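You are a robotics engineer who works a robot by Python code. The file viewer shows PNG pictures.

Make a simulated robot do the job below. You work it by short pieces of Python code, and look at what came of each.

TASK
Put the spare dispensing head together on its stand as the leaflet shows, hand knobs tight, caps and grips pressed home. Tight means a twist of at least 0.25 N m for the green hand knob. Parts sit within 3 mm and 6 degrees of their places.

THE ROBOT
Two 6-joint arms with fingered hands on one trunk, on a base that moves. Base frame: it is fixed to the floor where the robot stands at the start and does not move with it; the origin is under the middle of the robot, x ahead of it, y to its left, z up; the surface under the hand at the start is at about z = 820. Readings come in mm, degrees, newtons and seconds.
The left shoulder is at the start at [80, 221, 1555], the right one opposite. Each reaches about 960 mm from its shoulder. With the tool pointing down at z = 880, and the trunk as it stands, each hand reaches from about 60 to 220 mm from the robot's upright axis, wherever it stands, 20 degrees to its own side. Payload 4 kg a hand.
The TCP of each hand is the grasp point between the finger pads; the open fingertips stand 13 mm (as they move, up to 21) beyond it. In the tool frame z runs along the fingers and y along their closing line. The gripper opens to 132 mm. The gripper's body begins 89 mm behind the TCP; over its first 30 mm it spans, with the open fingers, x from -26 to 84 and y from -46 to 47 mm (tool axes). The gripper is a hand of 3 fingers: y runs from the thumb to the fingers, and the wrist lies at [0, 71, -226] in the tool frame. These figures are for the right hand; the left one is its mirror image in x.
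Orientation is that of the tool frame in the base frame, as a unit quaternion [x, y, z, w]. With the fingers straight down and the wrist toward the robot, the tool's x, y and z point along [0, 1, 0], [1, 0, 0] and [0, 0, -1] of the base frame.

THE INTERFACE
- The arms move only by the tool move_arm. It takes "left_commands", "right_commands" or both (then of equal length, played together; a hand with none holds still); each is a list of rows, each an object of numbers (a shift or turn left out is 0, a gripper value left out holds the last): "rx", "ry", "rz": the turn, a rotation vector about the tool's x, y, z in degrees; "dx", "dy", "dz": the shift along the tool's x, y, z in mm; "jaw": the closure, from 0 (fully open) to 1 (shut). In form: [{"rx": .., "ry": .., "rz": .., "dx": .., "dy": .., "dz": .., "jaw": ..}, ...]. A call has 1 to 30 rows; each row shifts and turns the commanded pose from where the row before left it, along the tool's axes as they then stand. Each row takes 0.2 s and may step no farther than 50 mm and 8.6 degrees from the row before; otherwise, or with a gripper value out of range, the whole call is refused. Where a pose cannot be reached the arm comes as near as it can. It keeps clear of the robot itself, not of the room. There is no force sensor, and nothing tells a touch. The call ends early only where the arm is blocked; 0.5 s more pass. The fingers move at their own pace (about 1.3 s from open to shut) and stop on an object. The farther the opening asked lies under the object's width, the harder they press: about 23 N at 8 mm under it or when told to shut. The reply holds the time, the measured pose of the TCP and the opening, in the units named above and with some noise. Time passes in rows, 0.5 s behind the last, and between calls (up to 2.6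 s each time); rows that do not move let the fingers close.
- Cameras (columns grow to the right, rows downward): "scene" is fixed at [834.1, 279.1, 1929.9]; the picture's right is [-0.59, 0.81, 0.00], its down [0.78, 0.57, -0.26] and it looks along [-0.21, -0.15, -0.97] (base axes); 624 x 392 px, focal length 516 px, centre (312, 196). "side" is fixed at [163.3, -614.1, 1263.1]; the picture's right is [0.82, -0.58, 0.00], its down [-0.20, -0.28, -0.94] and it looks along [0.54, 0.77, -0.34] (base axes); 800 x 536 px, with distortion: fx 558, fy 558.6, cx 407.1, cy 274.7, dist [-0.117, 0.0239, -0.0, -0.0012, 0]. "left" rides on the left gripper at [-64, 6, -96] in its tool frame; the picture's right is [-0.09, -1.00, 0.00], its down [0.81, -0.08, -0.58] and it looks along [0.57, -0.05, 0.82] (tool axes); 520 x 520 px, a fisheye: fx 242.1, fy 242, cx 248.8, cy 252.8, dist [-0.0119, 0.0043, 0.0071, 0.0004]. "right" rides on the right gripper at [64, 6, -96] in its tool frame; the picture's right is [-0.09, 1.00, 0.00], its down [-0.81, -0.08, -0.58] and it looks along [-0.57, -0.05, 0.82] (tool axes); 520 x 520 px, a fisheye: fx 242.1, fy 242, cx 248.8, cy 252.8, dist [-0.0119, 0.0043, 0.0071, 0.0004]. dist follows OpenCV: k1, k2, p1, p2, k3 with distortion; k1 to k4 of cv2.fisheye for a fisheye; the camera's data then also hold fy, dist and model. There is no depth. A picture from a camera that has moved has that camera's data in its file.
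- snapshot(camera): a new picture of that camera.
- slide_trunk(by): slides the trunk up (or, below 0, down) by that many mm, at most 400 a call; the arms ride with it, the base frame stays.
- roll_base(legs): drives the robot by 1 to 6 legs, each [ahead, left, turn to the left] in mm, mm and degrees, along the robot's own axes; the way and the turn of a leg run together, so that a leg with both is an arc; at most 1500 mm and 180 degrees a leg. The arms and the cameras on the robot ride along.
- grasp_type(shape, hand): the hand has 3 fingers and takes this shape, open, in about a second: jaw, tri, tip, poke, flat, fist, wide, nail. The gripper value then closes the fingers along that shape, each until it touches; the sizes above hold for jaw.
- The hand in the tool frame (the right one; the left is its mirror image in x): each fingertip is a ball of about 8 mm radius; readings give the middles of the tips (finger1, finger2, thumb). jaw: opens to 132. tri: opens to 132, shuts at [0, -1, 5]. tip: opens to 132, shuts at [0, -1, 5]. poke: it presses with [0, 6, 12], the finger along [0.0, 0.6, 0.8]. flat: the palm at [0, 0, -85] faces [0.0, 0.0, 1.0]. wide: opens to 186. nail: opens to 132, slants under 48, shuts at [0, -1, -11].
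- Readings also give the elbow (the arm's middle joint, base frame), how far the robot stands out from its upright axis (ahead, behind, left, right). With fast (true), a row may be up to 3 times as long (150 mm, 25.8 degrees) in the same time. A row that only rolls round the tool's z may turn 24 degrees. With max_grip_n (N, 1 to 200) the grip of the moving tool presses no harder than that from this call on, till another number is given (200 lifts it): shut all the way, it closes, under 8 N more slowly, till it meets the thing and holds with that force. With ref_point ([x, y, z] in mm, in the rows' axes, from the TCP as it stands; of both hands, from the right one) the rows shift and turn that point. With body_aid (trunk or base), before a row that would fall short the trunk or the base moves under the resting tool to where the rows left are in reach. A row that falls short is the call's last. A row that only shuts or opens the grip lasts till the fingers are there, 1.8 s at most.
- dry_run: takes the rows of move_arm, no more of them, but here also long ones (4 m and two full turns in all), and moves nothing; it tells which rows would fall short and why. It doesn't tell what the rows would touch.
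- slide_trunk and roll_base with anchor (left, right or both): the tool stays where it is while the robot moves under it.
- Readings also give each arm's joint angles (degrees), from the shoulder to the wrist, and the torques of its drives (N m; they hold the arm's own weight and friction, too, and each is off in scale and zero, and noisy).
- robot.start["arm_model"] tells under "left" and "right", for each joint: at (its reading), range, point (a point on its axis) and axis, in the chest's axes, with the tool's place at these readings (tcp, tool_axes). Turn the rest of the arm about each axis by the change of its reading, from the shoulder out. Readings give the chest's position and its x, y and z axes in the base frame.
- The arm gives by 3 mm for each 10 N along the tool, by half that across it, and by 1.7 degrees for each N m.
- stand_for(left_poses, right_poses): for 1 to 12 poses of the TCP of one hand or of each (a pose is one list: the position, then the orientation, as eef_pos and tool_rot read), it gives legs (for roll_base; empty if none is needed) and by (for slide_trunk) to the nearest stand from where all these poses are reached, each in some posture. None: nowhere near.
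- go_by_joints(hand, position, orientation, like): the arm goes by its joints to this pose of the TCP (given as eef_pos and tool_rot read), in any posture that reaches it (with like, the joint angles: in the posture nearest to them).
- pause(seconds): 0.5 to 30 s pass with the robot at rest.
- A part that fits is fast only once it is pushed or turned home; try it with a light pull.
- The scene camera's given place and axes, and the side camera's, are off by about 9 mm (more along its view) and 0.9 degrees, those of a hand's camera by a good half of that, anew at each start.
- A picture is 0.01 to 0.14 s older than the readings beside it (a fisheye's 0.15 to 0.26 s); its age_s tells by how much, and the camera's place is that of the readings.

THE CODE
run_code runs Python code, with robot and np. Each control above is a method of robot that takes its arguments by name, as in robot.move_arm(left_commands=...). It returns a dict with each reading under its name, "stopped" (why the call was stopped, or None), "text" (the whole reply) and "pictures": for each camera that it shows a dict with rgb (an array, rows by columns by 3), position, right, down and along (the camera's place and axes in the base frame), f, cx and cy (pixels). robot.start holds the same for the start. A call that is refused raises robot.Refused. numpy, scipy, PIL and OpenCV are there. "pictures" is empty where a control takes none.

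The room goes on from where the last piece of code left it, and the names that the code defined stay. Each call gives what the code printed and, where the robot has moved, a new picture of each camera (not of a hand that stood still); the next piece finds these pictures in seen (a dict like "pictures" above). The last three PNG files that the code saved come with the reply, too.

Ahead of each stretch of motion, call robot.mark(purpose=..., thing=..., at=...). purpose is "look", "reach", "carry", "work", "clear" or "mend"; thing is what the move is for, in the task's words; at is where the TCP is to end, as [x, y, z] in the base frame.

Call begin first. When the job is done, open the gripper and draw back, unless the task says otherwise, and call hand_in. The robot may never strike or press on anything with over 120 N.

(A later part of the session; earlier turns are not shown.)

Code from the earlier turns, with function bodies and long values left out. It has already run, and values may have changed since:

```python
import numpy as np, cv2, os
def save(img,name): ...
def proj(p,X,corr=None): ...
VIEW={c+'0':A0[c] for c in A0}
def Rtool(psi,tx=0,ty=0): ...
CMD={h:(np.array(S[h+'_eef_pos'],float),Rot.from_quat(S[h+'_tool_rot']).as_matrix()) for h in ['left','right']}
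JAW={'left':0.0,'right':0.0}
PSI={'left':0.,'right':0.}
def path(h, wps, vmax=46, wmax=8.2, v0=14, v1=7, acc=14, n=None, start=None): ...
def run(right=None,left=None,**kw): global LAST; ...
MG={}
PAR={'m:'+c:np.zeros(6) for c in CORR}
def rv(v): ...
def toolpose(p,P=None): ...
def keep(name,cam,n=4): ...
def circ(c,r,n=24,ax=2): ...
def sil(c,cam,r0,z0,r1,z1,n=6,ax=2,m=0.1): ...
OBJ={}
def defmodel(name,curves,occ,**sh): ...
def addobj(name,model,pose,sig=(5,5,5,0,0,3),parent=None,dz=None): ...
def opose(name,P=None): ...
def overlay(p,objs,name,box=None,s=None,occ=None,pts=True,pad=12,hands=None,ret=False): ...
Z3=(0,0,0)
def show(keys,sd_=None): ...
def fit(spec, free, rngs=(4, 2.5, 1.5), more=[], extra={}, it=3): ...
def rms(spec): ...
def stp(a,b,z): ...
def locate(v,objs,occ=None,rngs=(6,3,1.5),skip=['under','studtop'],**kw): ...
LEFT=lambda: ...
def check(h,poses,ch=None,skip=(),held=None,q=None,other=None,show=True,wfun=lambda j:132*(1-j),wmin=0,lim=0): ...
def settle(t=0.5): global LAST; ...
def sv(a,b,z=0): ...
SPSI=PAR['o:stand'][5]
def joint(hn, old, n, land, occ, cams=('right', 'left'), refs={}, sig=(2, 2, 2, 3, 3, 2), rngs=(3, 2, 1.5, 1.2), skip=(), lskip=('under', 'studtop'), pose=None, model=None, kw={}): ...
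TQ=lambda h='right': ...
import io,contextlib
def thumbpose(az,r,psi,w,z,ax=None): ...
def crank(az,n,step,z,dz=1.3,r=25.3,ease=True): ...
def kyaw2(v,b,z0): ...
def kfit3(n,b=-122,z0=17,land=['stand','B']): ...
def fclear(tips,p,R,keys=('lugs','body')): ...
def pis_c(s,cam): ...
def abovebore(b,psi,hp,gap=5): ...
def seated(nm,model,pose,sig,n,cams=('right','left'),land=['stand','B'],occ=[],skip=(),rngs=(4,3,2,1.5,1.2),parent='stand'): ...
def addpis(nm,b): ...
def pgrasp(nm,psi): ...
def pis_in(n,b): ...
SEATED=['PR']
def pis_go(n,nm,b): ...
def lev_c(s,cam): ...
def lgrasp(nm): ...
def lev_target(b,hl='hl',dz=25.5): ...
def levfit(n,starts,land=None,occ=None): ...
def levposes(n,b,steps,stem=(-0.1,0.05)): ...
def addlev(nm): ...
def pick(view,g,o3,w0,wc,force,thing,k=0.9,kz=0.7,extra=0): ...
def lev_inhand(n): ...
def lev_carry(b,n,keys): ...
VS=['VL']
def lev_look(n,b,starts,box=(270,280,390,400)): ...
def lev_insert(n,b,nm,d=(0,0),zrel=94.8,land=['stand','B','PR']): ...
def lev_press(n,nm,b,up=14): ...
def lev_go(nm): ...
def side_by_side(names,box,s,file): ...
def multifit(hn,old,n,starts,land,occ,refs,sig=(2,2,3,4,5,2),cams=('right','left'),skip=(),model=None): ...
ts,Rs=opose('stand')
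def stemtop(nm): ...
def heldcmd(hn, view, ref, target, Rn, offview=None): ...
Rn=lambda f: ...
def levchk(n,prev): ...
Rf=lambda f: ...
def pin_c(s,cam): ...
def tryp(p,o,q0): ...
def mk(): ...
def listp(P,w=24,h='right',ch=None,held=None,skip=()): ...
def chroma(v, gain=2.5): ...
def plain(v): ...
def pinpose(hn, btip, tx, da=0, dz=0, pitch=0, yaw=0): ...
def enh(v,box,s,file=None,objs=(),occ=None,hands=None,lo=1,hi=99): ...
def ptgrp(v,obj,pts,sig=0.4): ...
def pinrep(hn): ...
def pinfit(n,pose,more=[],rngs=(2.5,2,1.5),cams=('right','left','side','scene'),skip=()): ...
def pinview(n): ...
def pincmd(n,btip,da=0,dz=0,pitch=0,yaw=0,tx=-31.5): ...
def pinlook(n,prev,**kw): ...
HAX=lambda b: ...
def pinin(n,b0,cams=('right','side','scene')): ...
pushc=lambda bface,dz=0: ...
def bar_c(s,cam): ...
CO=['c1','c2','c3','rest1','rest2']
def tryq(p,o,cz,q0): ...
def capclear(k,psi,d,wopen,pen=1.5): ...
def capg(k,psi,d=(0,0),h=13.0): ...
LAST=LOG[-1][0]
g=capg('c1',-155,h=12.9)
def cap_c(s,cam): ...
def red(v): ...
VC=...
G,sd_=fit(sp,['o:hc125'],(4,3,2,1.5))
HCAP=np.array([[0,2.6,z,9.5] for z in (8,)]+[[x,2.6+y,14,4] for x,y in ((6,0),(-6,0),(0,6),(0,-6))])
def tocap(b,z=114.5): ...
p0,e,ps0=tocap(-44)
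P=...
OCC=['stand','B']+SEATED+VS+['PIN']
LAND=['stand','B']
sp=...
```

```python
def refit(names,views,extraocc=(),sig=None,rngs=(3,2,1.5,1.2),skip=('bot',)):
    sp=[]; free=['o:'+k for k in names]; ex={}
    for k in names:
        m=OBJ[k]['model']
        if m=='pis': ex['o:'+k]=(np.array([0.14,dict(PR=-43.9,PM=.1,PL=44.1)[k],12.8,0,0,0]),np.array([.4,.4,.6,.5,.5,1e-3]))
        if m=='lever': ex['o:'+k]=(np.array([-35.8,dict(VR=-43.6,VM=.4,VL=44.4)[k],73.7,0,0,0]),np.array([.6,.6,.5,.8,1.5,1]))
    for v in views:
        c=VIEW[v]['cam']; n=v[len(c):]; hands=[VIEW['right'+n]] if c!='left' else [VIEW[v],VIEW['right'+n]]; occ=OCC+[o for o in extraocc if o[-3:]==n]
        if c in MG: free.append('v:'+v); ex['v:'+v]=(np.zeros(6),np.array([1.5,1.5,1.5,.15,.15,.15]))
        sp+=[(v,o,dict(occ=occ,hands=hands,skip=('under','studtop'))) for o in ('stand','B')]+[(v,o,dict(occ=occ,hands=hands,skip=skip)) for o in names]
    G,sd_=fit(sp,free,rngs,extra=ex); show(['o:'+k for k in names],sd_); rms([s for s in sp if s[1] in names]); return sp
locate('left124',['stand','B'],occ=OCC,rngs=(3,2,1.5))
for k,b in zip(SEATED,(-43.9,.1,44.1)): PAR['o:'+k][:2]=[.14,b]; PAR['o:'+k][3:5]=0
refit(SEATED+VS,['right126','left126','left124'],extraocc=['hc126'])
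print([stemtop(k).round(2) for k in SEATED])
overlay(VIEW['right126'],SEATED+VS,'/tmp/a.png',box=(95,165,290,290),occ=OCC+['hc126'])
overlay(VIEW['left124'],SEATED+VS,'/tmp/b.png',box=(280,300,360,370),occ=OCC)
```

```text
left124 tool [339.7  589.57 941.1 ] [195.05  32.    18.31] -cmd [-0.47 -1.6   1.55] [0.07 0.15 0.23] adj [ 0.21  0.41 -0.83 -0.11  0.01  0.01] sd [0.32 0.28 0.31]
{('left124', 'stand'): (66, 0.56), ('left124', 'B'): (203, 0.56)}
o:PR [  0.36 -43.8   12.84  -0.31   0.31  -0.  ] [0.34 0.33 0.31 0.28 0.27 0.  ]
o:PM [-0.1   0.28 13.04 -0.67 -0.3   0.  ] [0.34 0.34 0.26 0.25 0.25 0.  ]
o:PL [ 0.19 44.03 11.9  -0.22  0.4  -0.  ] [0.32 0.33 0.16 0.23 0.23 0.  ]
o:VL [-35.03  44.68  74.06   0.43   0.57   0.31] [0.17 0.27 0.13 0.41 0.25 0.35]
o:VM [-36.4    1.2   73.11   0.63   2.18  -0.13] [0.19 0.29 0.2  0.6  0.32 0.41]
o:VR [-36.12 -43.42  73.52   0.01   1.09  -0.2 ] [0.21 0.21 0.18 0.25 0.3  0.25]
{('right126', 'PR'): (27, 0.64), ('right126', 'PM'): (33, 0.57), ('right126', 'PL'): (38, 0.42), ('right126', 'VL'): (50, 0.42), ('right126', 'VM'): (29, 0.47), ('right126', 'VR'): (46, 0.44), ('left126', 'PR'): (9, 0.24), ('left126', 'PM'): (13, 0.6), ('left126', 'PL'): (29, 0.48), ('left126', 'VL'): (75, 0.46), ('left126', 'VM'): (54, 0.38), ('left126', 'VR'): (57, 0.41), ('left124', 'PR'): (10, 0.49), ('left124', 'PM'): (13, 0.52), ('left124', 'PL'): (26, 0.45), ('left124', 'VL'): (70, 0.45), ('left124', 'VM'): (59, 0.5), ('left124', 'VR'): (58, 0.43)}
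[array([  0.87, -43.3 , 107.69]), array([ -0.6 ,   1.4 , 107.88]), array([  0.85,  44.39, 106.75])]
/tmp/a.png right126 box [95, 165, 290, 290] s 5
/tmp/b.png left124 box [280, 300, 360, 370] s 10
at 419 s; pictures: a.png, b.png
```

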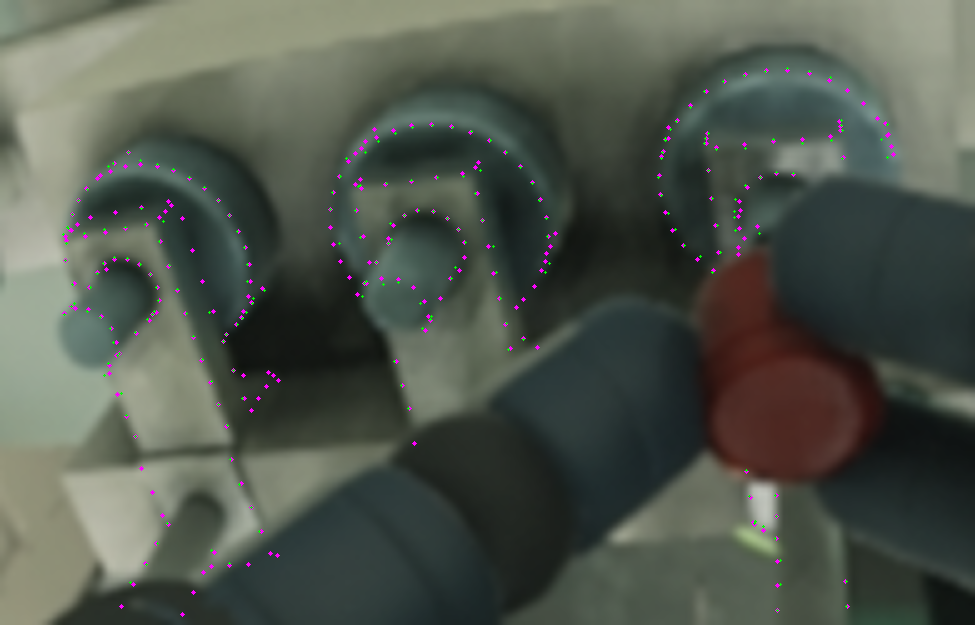

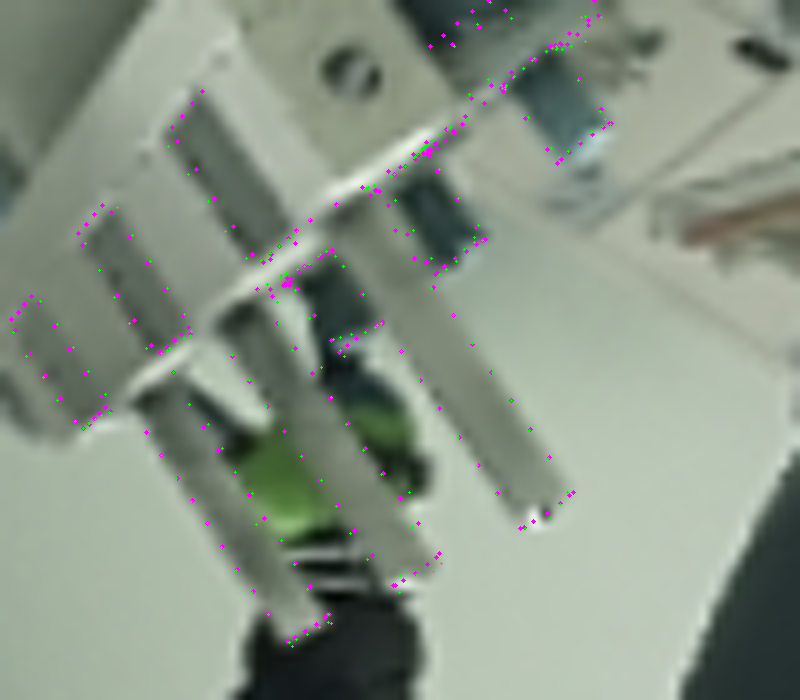

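```python
def capmove(n,tgt,rows=(0.55,0.9,1.0),tilt=0.5):
    hn='hc'+n; to,Ro=opose(hn); Rr=Rs.T@Ro; o=Rs.T@(to-ts); P=[]
    for f in rows:
        ax=np.cross(Rr[:,2],[0,0,1.]); Rn=rv(np.degrees(ax)*tilt*f)@Rr; fl=min(1,f*1.25)
        P.append(heldcmd(hn,'right'+n,Z3,np.r_[o[:2]+(np.array(tgt[:2])-o[:2])*fl,o[2]+(tgt[2]-o[2])*f],Rn))
    return P
def caplook(n,prev,stem,cams=('right','left')):
    for cam in cams: keep(cam+n,cam,5)
    for c in cams:
        with contextlib.redirect_stdout(io.StringIO()): locate(c+n,LAND,occ=OCC,rngs=(6,4,2),**({'hands':[VIEW['left'+n],VIEW['right'+n]]} if c=='left' else {}))
    sp=joint('hc'+n,'hc'+prev,n,LAND,OCC,cams=cams,refs={'top':(0,0,17.8)},sig=(1,.6,1,1.5,1.5,1e-3),lskip=('under','studtop','bot'))
    occ=OCC+['hc'+n]; c=proj(VIEW['left'+n],opose('hc'+n)[0][None])[0].astype(int)
    save(np.hstack([overlay(VIEW['right'+n],['hc'+n,stem],None,box=(210,180,290,280),s=8,occ=occ,ret=True),overlay(VIEW['left'+n],['hc'+n,stem],None,box=(c[0]-25,c[1]-25,c[0]+25,c[1]+25),s=16,hands=[VIEW['left'+n],VIEW['right'+n]],occ=occ,ret=True)]),'/tmp/a.png')
    print(LAST['right_fingertips'],TQ())
run(right=capmove('126',(0.45,-43.4,109.5))); settle(); caplook('127','126','PR')
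```

```text
right pos [560.4 387.8 999.8] ypr [-69.85  -0.31   0.41] | off [-0.44  0.24 -1.64] rot [-0.01 -0.19  0.33] | w 10.0 q [-42.  21. 103.  30. -96. 138.] t 419.3 chest 1405.9
o:hc127 [  2.17  -0.08 -16.06  -0.4    1.62  -0.  ] [0.2  0.29 0.31 1.19 1.01 0.  ]
{('right127', 'stand'): (48, 0.4), ('right127', 'B'): (94, 0.46), ('right127', 'hc127'): (15, 0.5), ('left127', 'stand'): (65, 0.44), ('left127', 'B'): (163, 0.43), ('left127', 'hc127'): (27, 0.5)}
right127 -cmd [-0.55 -0.62  0.16] [ 0.1  -0.28  0.38]
hc127 tilt [-0.13 -1.38] yaw -89.61 {'origin': array([  1.96, -42.57, 110.73]), 'top': array([  1.92, -43.  , 128.53])}
[[12.0, 10.4, 4.1], [-12.2, 11.5, 3.2], [0.1, -12.6, 2.8]] [ 1.27 14.81 -0.35  8.59  0.27  0.52  0.11]
at 420 s; pictures: scene, right, side, a.png
```

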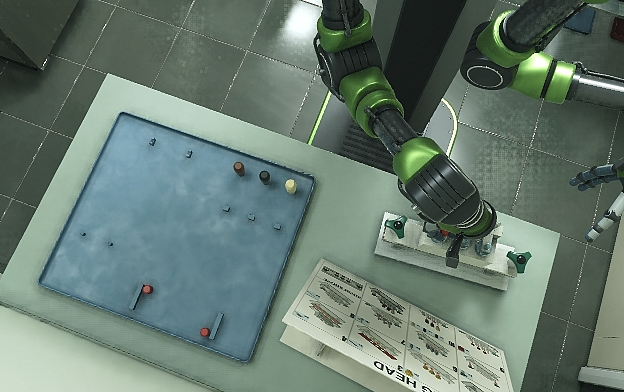

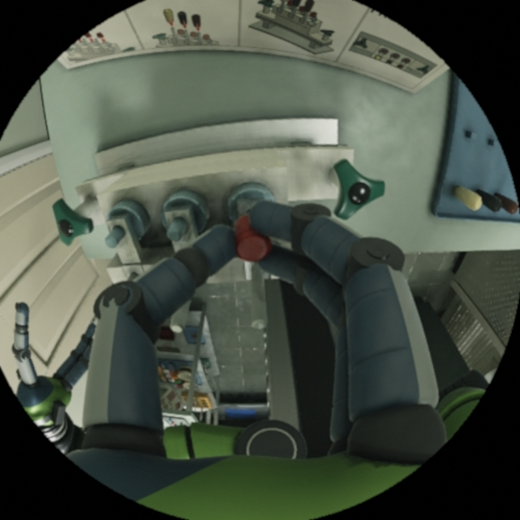

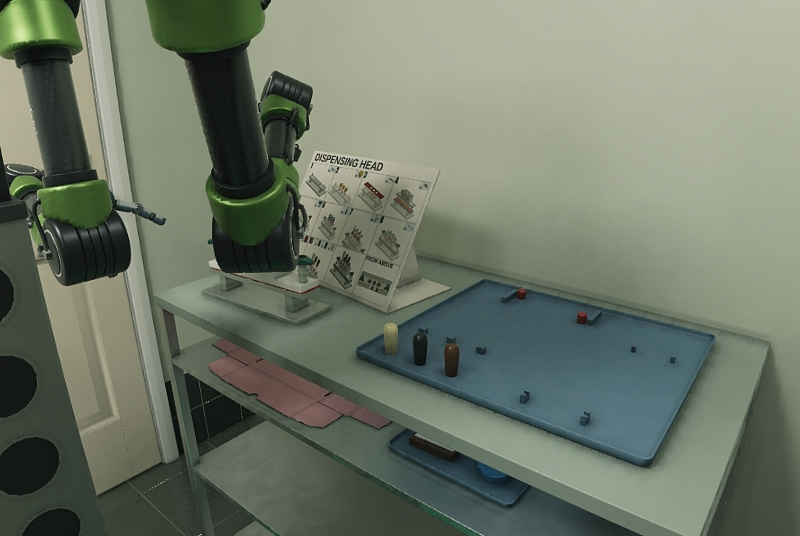

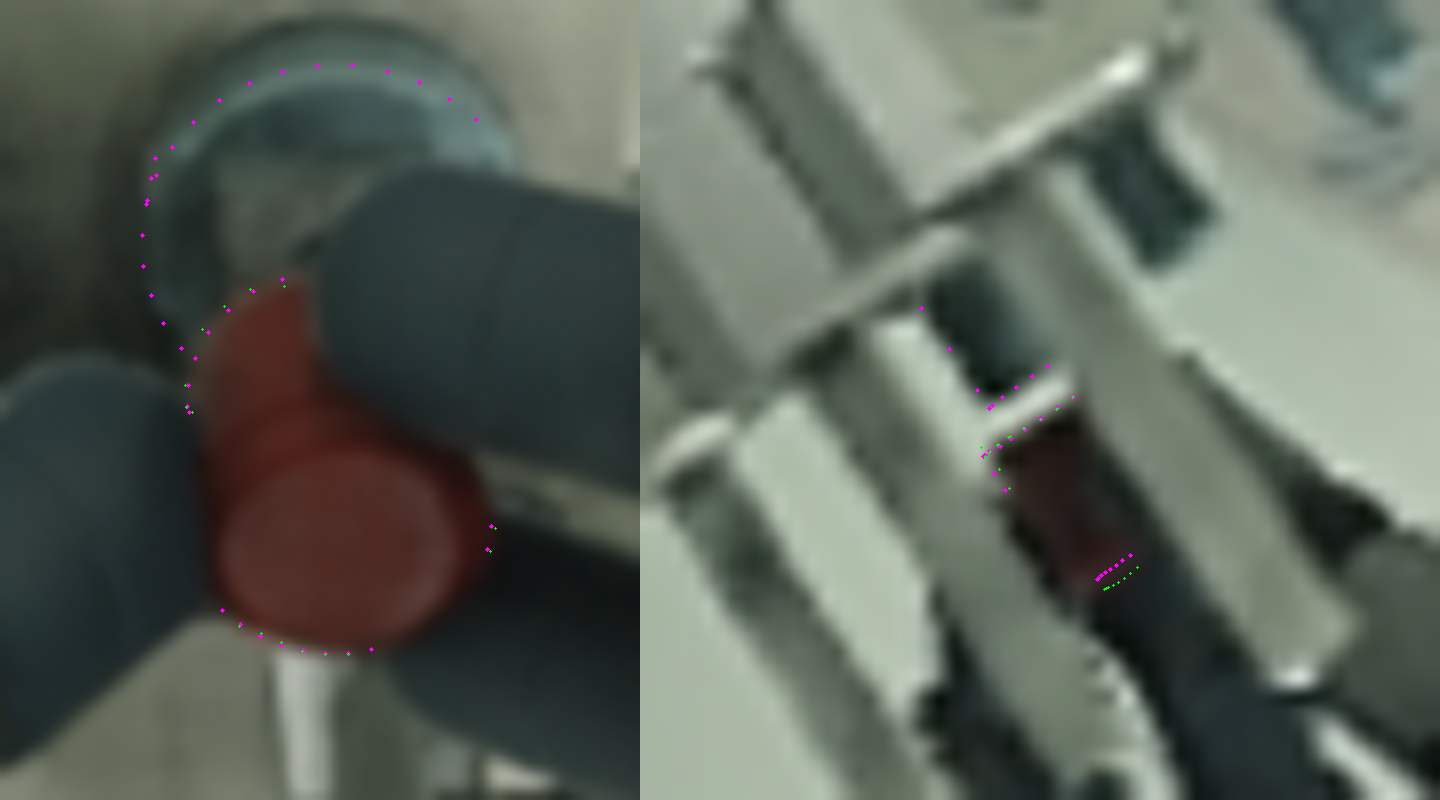

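```python
p0,R=CMD['right']; j=JAW['right']; ps=PSI['right']; D=sv(-1.75,-0.7,0)
robot.mark(purpose='work',thing='red cap',at=[float(x) for x in p0+D+[0,0,-17]])
a=TQ(); run(right=[(p0+D*s+[0,0,-z],R,j,ps) for s,z in ((.8,.6),(1,1.4),(1,2.2),(1,3.4),(1,4.8),(1,6))]); settle(); print(TQ()-a); caplook('128','127','PR')
```

```text
right pos [557.9 386.3 995.2] ypr [-69.85  -0.21   0.54] | off [-1.53 -0.01 -0.24] rot [ 0.13 -0.28  0.33] | w 10.0 q [-42.  20. 103.  30. -95. 138.] t 421.4 chest 1405.9
[ 0.61 -0.14  0.09  0.04 -0.02 -0.07  0.07]
o:hc128 [  2.04  -0.01 -16.01   0.47   2.19  -0.  ] [0.25 0.31 0.34 1.24 1.15 0.  ]
{('right128', 'stand'): (50, 0.39), ('right128', 'B'): (101, 0.53), ('right128', 'hc128'): (14, 0.41), ('left128', 'stand'): (69, 0.41), ('left128', 'B'): (166, 0.45), ('left128', 'hc128'): (26, 0.54)}
right128 -cmd [-0.36 -1.34 -0.01] [ 0.1  -0.29  0.35]
hc128 tilt [-1.   -1.96] yaw -89.62 {'origin': array([  0.21, -43.88, 104.6 ]), 'top': array([ -0.1 , -44.49, 122.39])}
[[12.0, 10.4, 4.1], [-12.2, 11.5, 3.2], [0.1, -12.6, 2.8]] [ 1.88 14.67 -0.26  8.63  0.25  0.45  0.18]
at 422 s; pictures: scene, right, side, a.png
```

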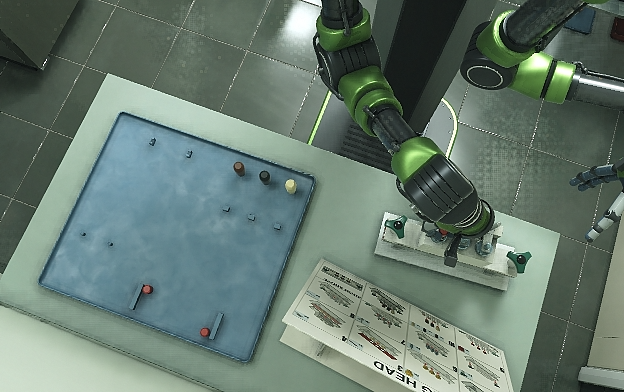

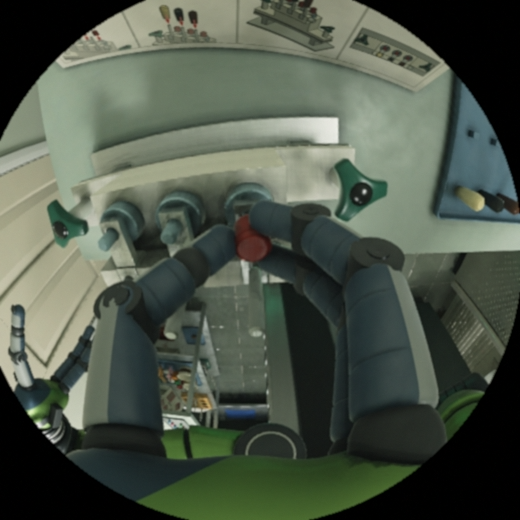

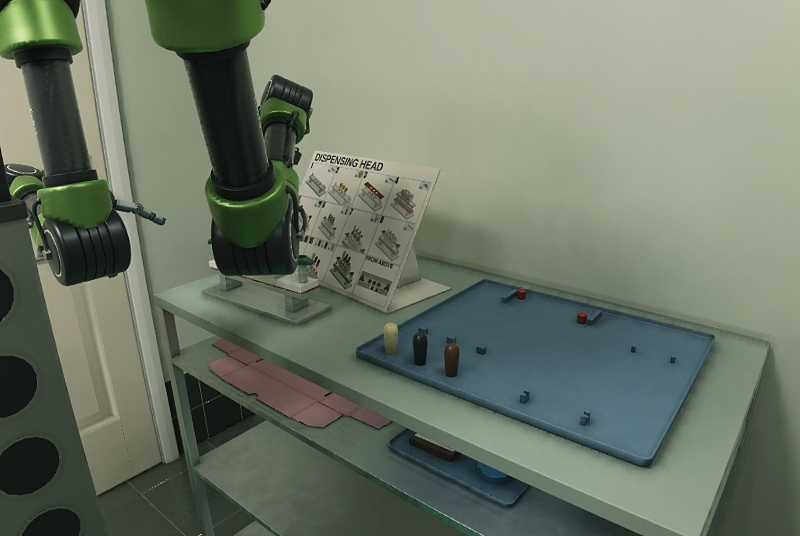

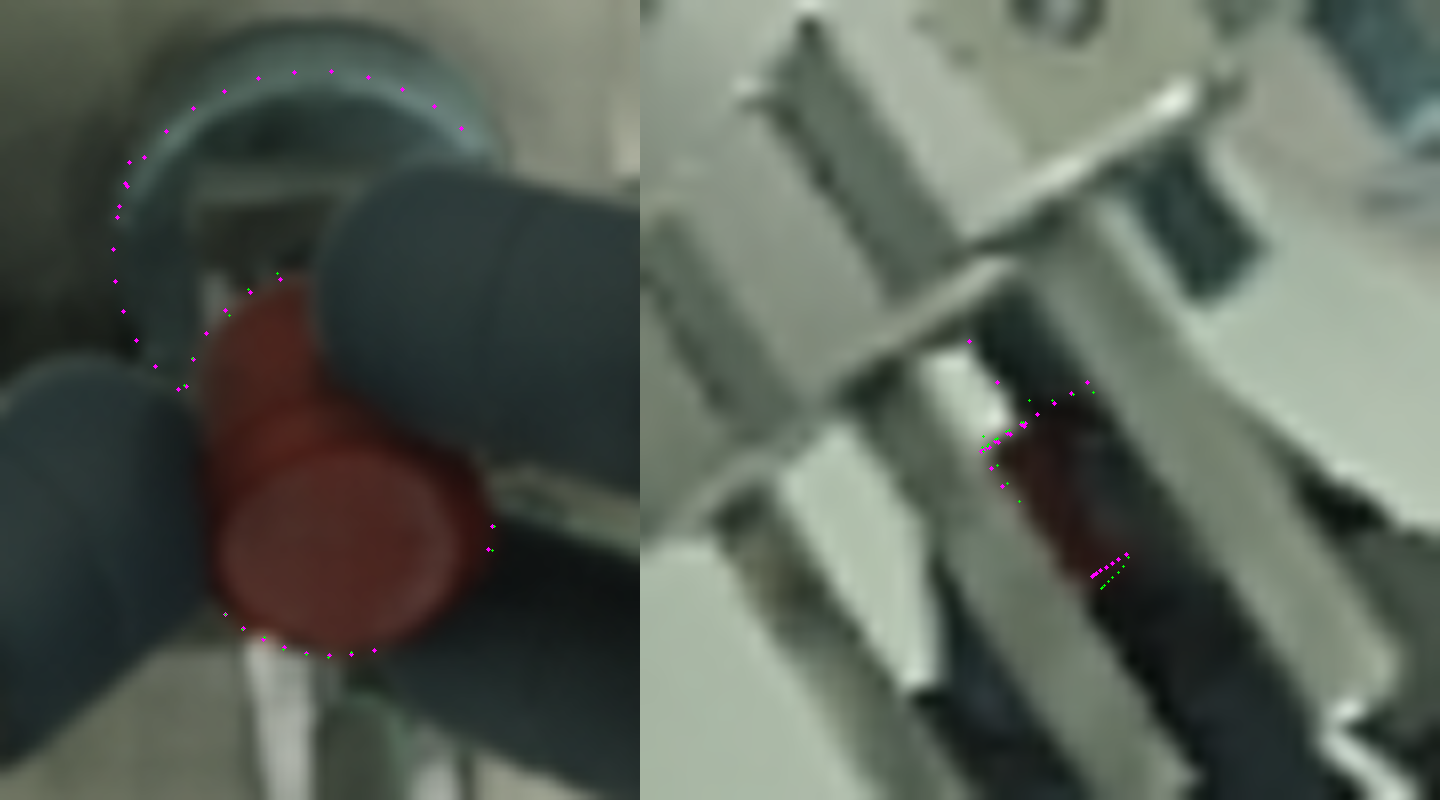

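```python
p0,R=CMD['right']; D=sv(0.1,0.4,0); T0=TQ()
run(right=[(p0+D+[0,0,-z],R,j,ps) for z in (2,4.5,7,9.3,11)]); settle(); print(TQ()-T0); caplook('129','128','PR')
```

```text
right pos [558.8 387.1 984.7] ypr [-69.85  -0.21   0.54] | off [-0.59  0.38  0.26] rot [ 0.13 -0.28  0.33] | w 10.0 q [-42.  19. 102.  30. -94. 137.] t 423.2 chest 1405.9
[-0.68 -0.32 -0.22  0.06  0.05  0.05 -0.04]
o:hc129 [  1.91  -0.52 -17.43   1.83   2.46  -0.  ] [0.2  0.31 0.35 1.26 1.16 0.  ]
{('right129', 'stand'): (50, 0.37), ('right129', 'B'): (93, 0.47), ('right129', 'hc129'): (15, 0.29), ('left129', 'stand'): (65, 0.42), ('left129', 'B'): (164, 0.46), ('left129', 'hc129'): (20, 0.65)}
right129 -cmd [-0.08 -0.55 -0.14] [ 0.15 -0.29  0.34]
hc129 tilt [-2.38 -2.29] yaw -89.59 {'origin': array([  0.35, -42.69,  92.04]), 'top': array([ -0.39, -43.4 , 109.81])}
[[12.0, 10.4, 4.1], [-12.2, 11.5, 3.2], [0.1, -12.6, 2.8]] [ 1.2  14.35 -0.48  8.69  0.3   0.5   0.14]
at 424 s; pictures: scene, right, side, a.png
```

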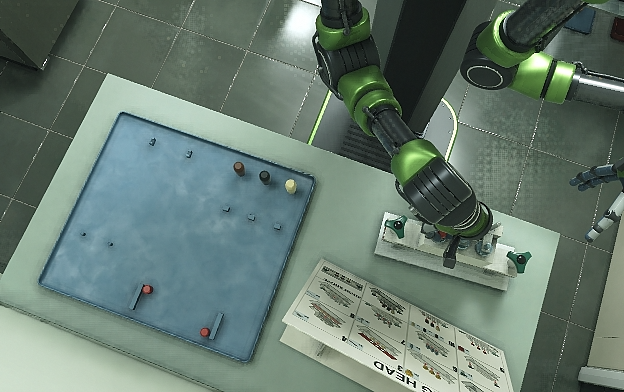

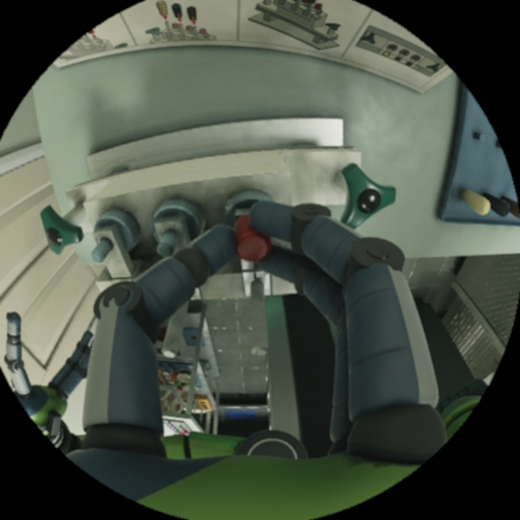

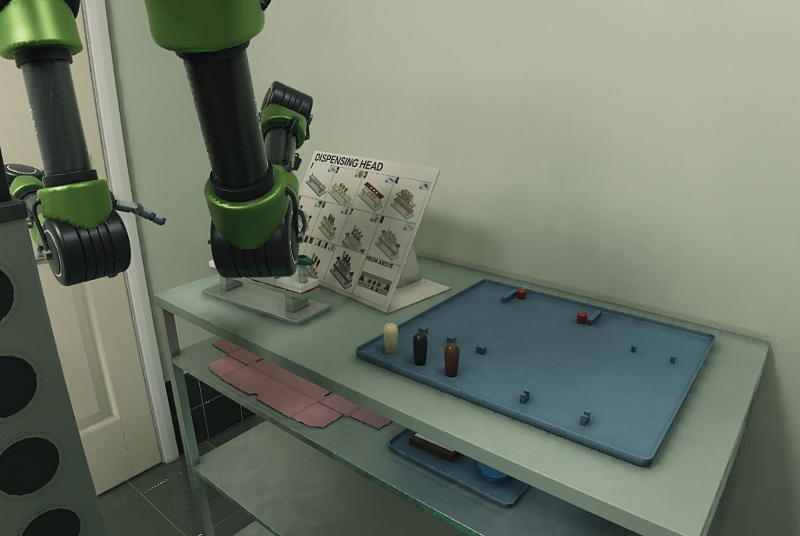

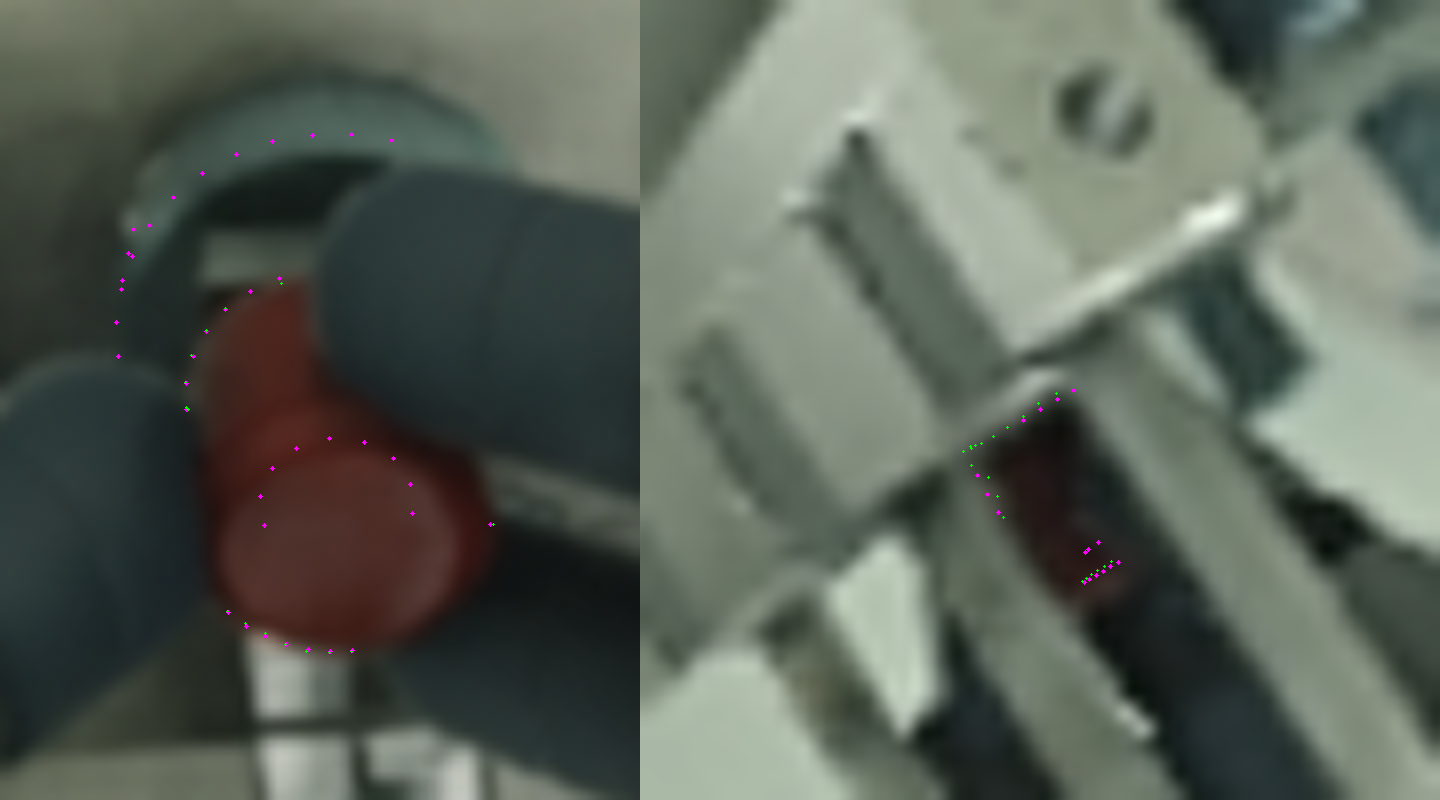

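```python
p0,R=CMD['right']; T0=(T0+TQ())/2; PZ0=p0.copy()
run(right=[(p0+[0,0,-z],R,j,ps) for z in (1.5,3,4.5)]); settle(); print(TQ()-T0)
PAR['o:hc129'][:]=[2.1,-.1,-16,0,1,0]; caplook('130','129','PR')
```

```text
right pos [559.1 387.  982.4] ypr [-69.85  -0.12   0.68] | off [-0.29  0.28  2.46] rot [ 0.26 -0.38  0.33] | w 10.6 q [-42.  19. 102.  30. -93. 136.] t 424.5 chest 1407.4
[-0.21 -4.73 -0.04 -2.51 -0.38 -0.45 -0.08]
o:hc130 [  2.55  -0.63 -16.1    0.67   1.1   -0.  ] [0.24 0.34 0.43 1.36 1.25 0.  ]
{('right130', 'stand'): (50, 0.4), ('right130', 'B'): (98, 0.43), ('right130', 'hc130'): (12, 0.48), ('left130', 'stand'): (71, 0.4), ('left130', 'B'): (166, 0.44), ('left130', 'hc130'): (10, 0.31)}
right130 -cmd [ 0.05 -0.61  3.08] [ 0.22 -0.4   0.37]
hc130 tilt [-1.35 -0.94] yaw -89.62 {'origin': array([  0.37, -43.43,  92.09]), 'top': array([ -0.05, -43.72, 109.88])}
[[12.3, 10.5, 3.7], [-12.2, 11.5, 3.2], [-0.8, -10.7, 3.1]] [ 1.33  9.78 -0.41  6.15 -0.1   0.02  0.08]
at 425 s; pictures: scene, side, a.png
```

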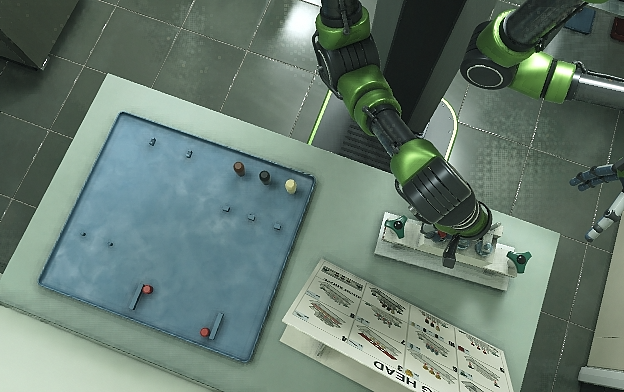

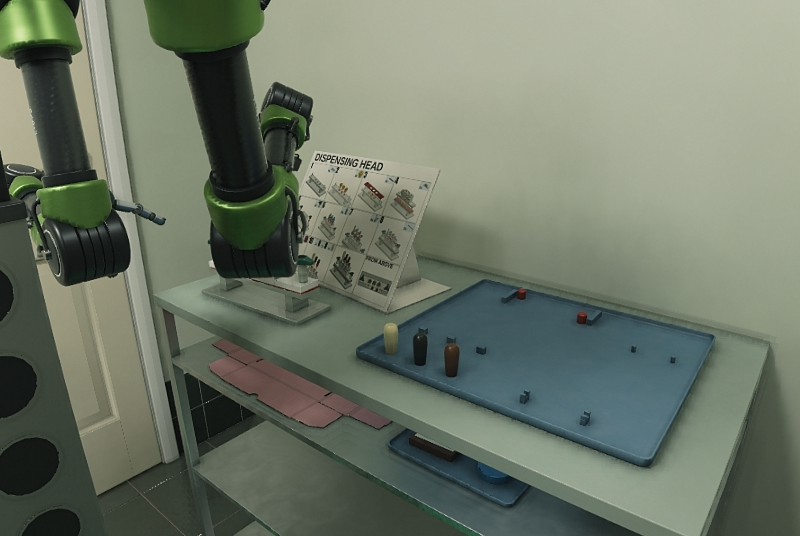

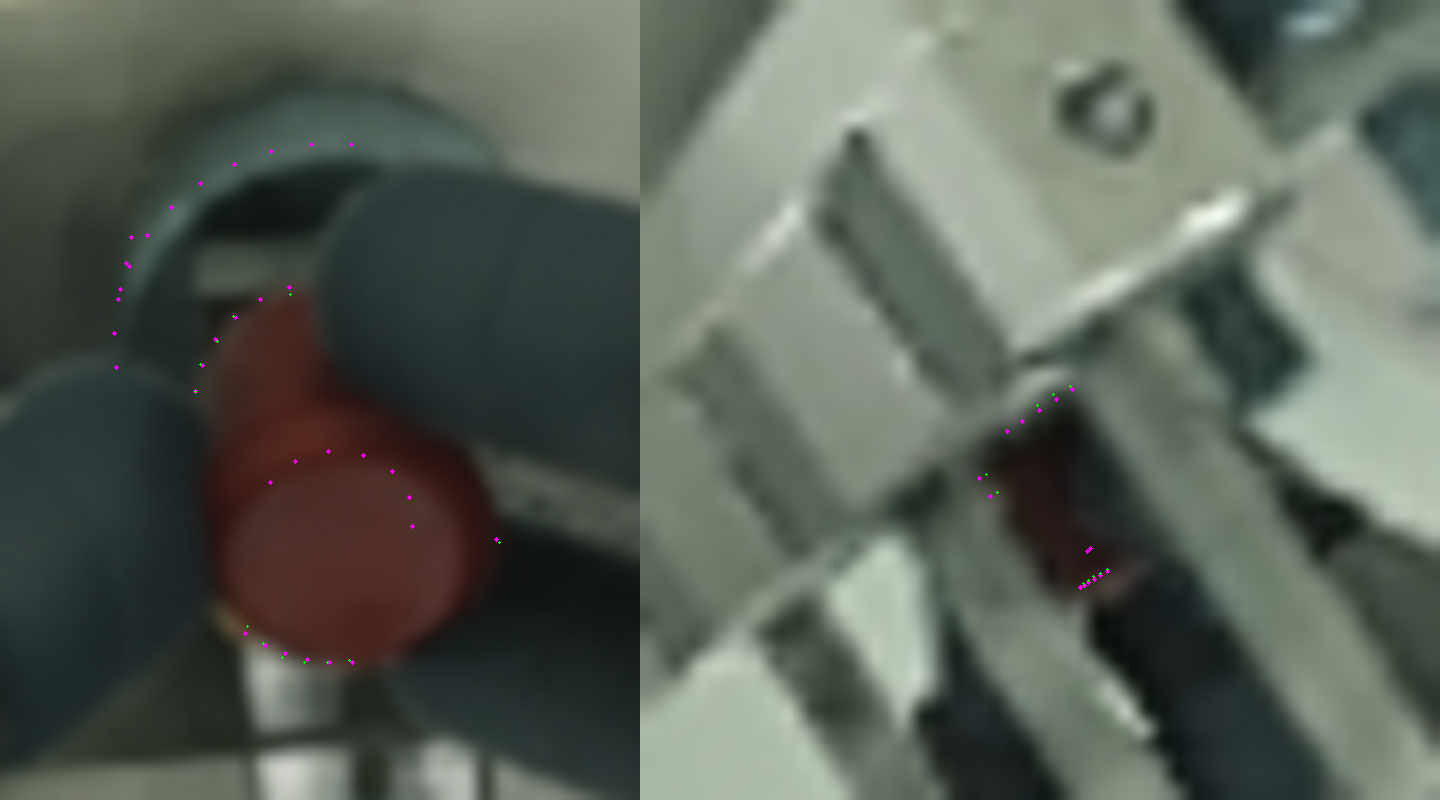

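```python
run(right=[(PZ0+[0,0,-z],R,j,ps) for z in (6,7.5,9)]); settle(); print(TQ()-T0)
caplook('131','130','PR')
def cmp(names,box,s,file):
    save(np.hstack([enh(n,box,s) for n in names]),file)
for n in ('129','130','131'): print(n,toolpose(VIEW['left'+n])[0])
cmp(['left129','left130','left131'],(300,322,330,352),16,'/tmp/b.png')
```

```text
right pos [559.5 387.8 980.3] ypr [-69.85  -0.03   0.81] | off [0.11 1.08 4.86] rot [ 0.39 -0.47  0.33] | w 11.4 q [-42.  19. 102.  30. -93. 136.] t 425.9 chest 1407.4
[-0.34 -7.56 -0.14 -5.22 -0.64 -0.65 -0.01]
o:hc131 [  2.57  -0.91 -15.45   1.11   1.48  -0.  ] [0.26 0.33 0.39 1.32 1.21 0.  ]
{('right131', 'stand'): (51, 0.34), ('right131', 'B'): (93, 0.44), ('right131', 'hc131'): (13, 0.41), ('left131', 'stand'): (67, 0.39), ('left131', 'B'): (162, 0.44), ('left131', 'hc131'): (12, 0.41)}
right131 -cmd [-0.01 -0.23  6.55] [ 0.37 -0.49  0.35]
hc131 tilt [-1.93 -1.44] yaw -89.61 {'origin': array([  0.19, -43.03,  91.71]), 'top': array([ -0.41, -43.48, 109.49])}
[[12.3, 10.5, 3.7], [-12.2, 11.5, 3.2], [-0.8, -10.7, 3.1]] [ 1.2   6.95 -0.51  3.44 -0.36 -0.17  0.15]
129 [339.72 590.49 939.89]
130 [339.42 590.37 939.81]
131 [339.08 589.84 940.27]
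at 426 s; pictures: scene, side, a.png, b.png
```

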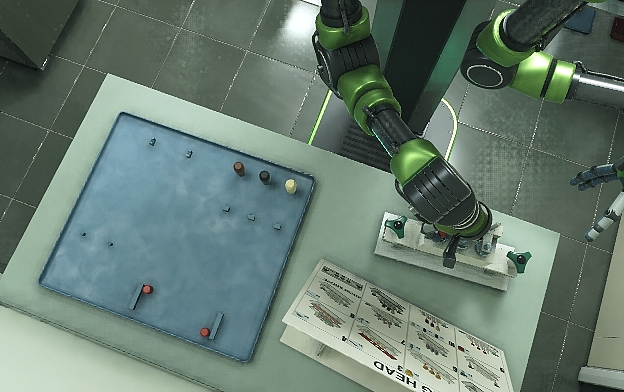

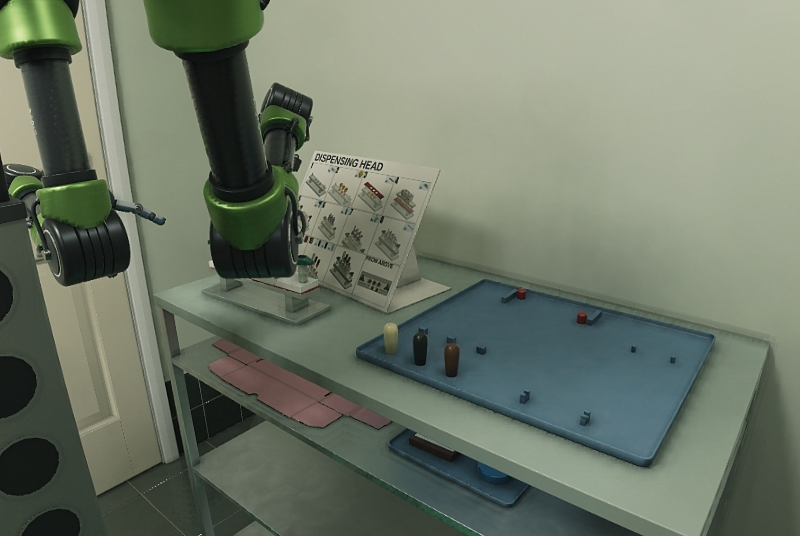

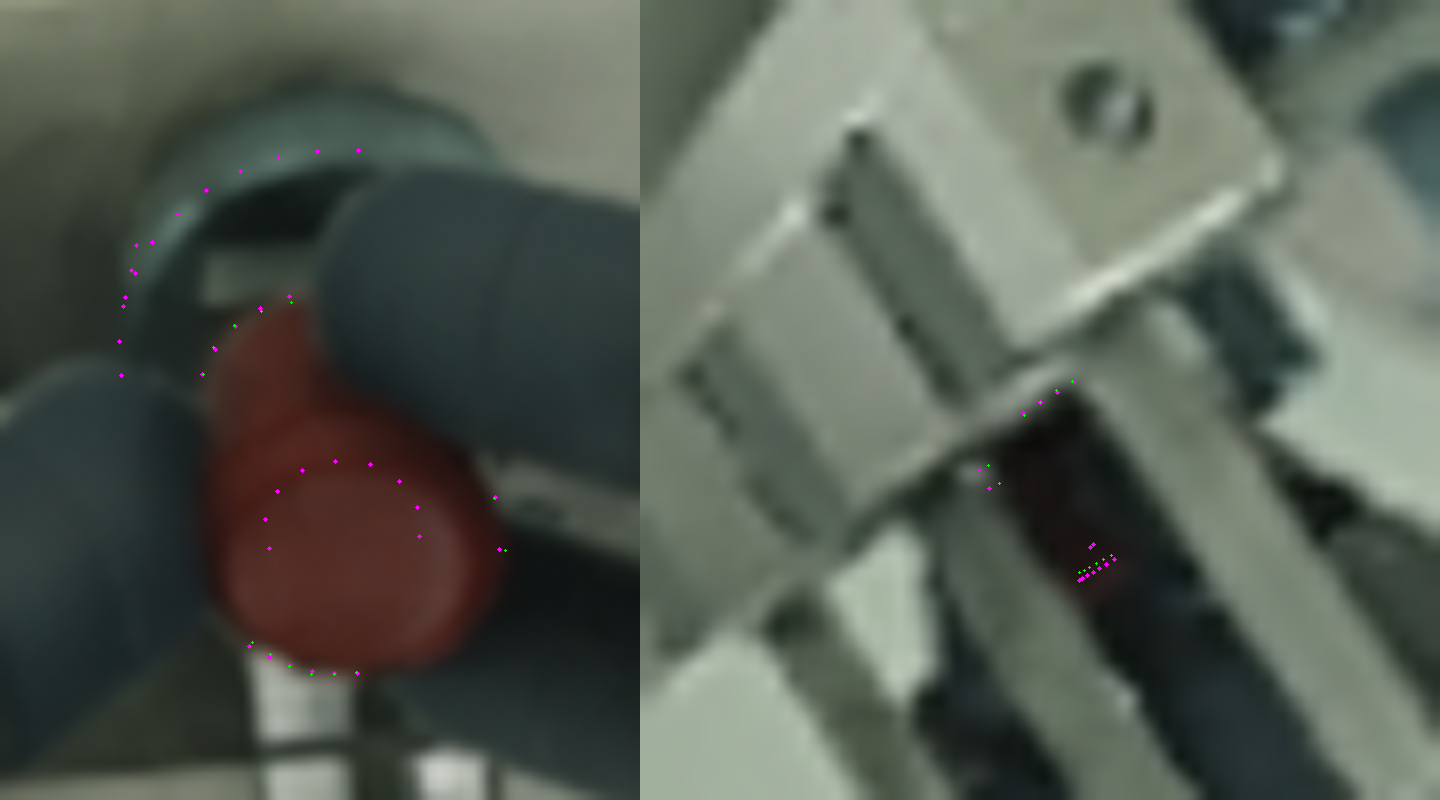

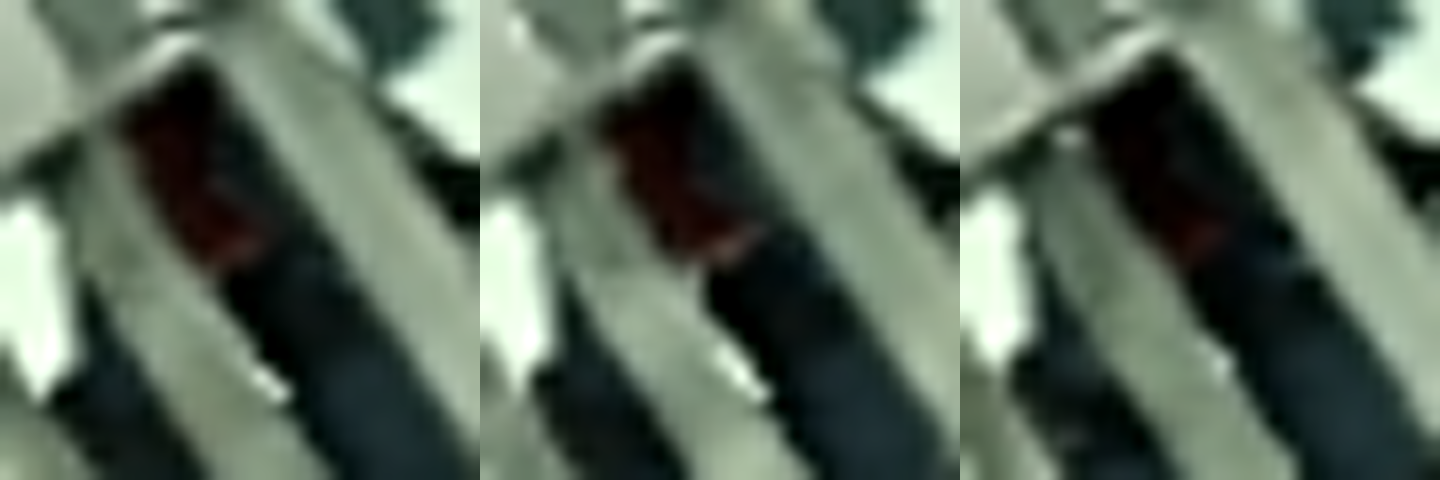

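```python
run(right=[(PZ0+[0,0,z],R,j,ps) for z in (-6,-3,-1,0.6)]); settle(); print(TQ()-T0)
caplook('132','131','PR')
cmp(['left131','left132'],(285,310,340,370),12,'/tmp/b.png'); cmp(['right129','right131','right132'],(215,180,290,320),6,'/tmp/c.png')
```

```text
right pos [559.6 386.7 983.9] ypr [-69.96  -0.35   0.64] | off [ 0.21 -0.02 -1.14] rot [ 0.03 -0.42  0.21] | w 11.0 q [-42.  19. 102.  30. -94. 137.] t 427.7 chest 1405.8
[0.33 0.34 0.09 0.67 0.22 0.16 0.04]
o:hc132 [  2.68  -0.63 -17.22   1.62   1.14  -0.  ] [0.25 0.32 0.36 1.29 1.18 0.  ]
{('right132', 'stand'): (51, 0.37), ('right132', 'B'): (94, 0.46), ('right132', 'hc132'): (14, 0.44), ('left132', 'stand'): (70, 0.38), ('left132', 'B'): (164, 0.45), ('left132', 'hc132'): (15, 0.55)}
right132 -cmd [-0.2  -0.7  -0.67] [ 0.07 -0.3   0.36]
hc132 tilt [-2.15 -0.88] yaw -89.62 {'origin': array([  0.07, -43.6 ,  92.34]), 'top': array([ -0.6 , -43.87, 110.13])}
[[13.1, 11.3, 5.4], [-11.7, 12.6, 3.6], [-0.8, -10.7, 3.1]] [ 1.87 14.85 -0.28  9.33  0.5   0.63  0.2 ]
at 428 s; pictures: scene, side, a.png, b.png, c.png
```

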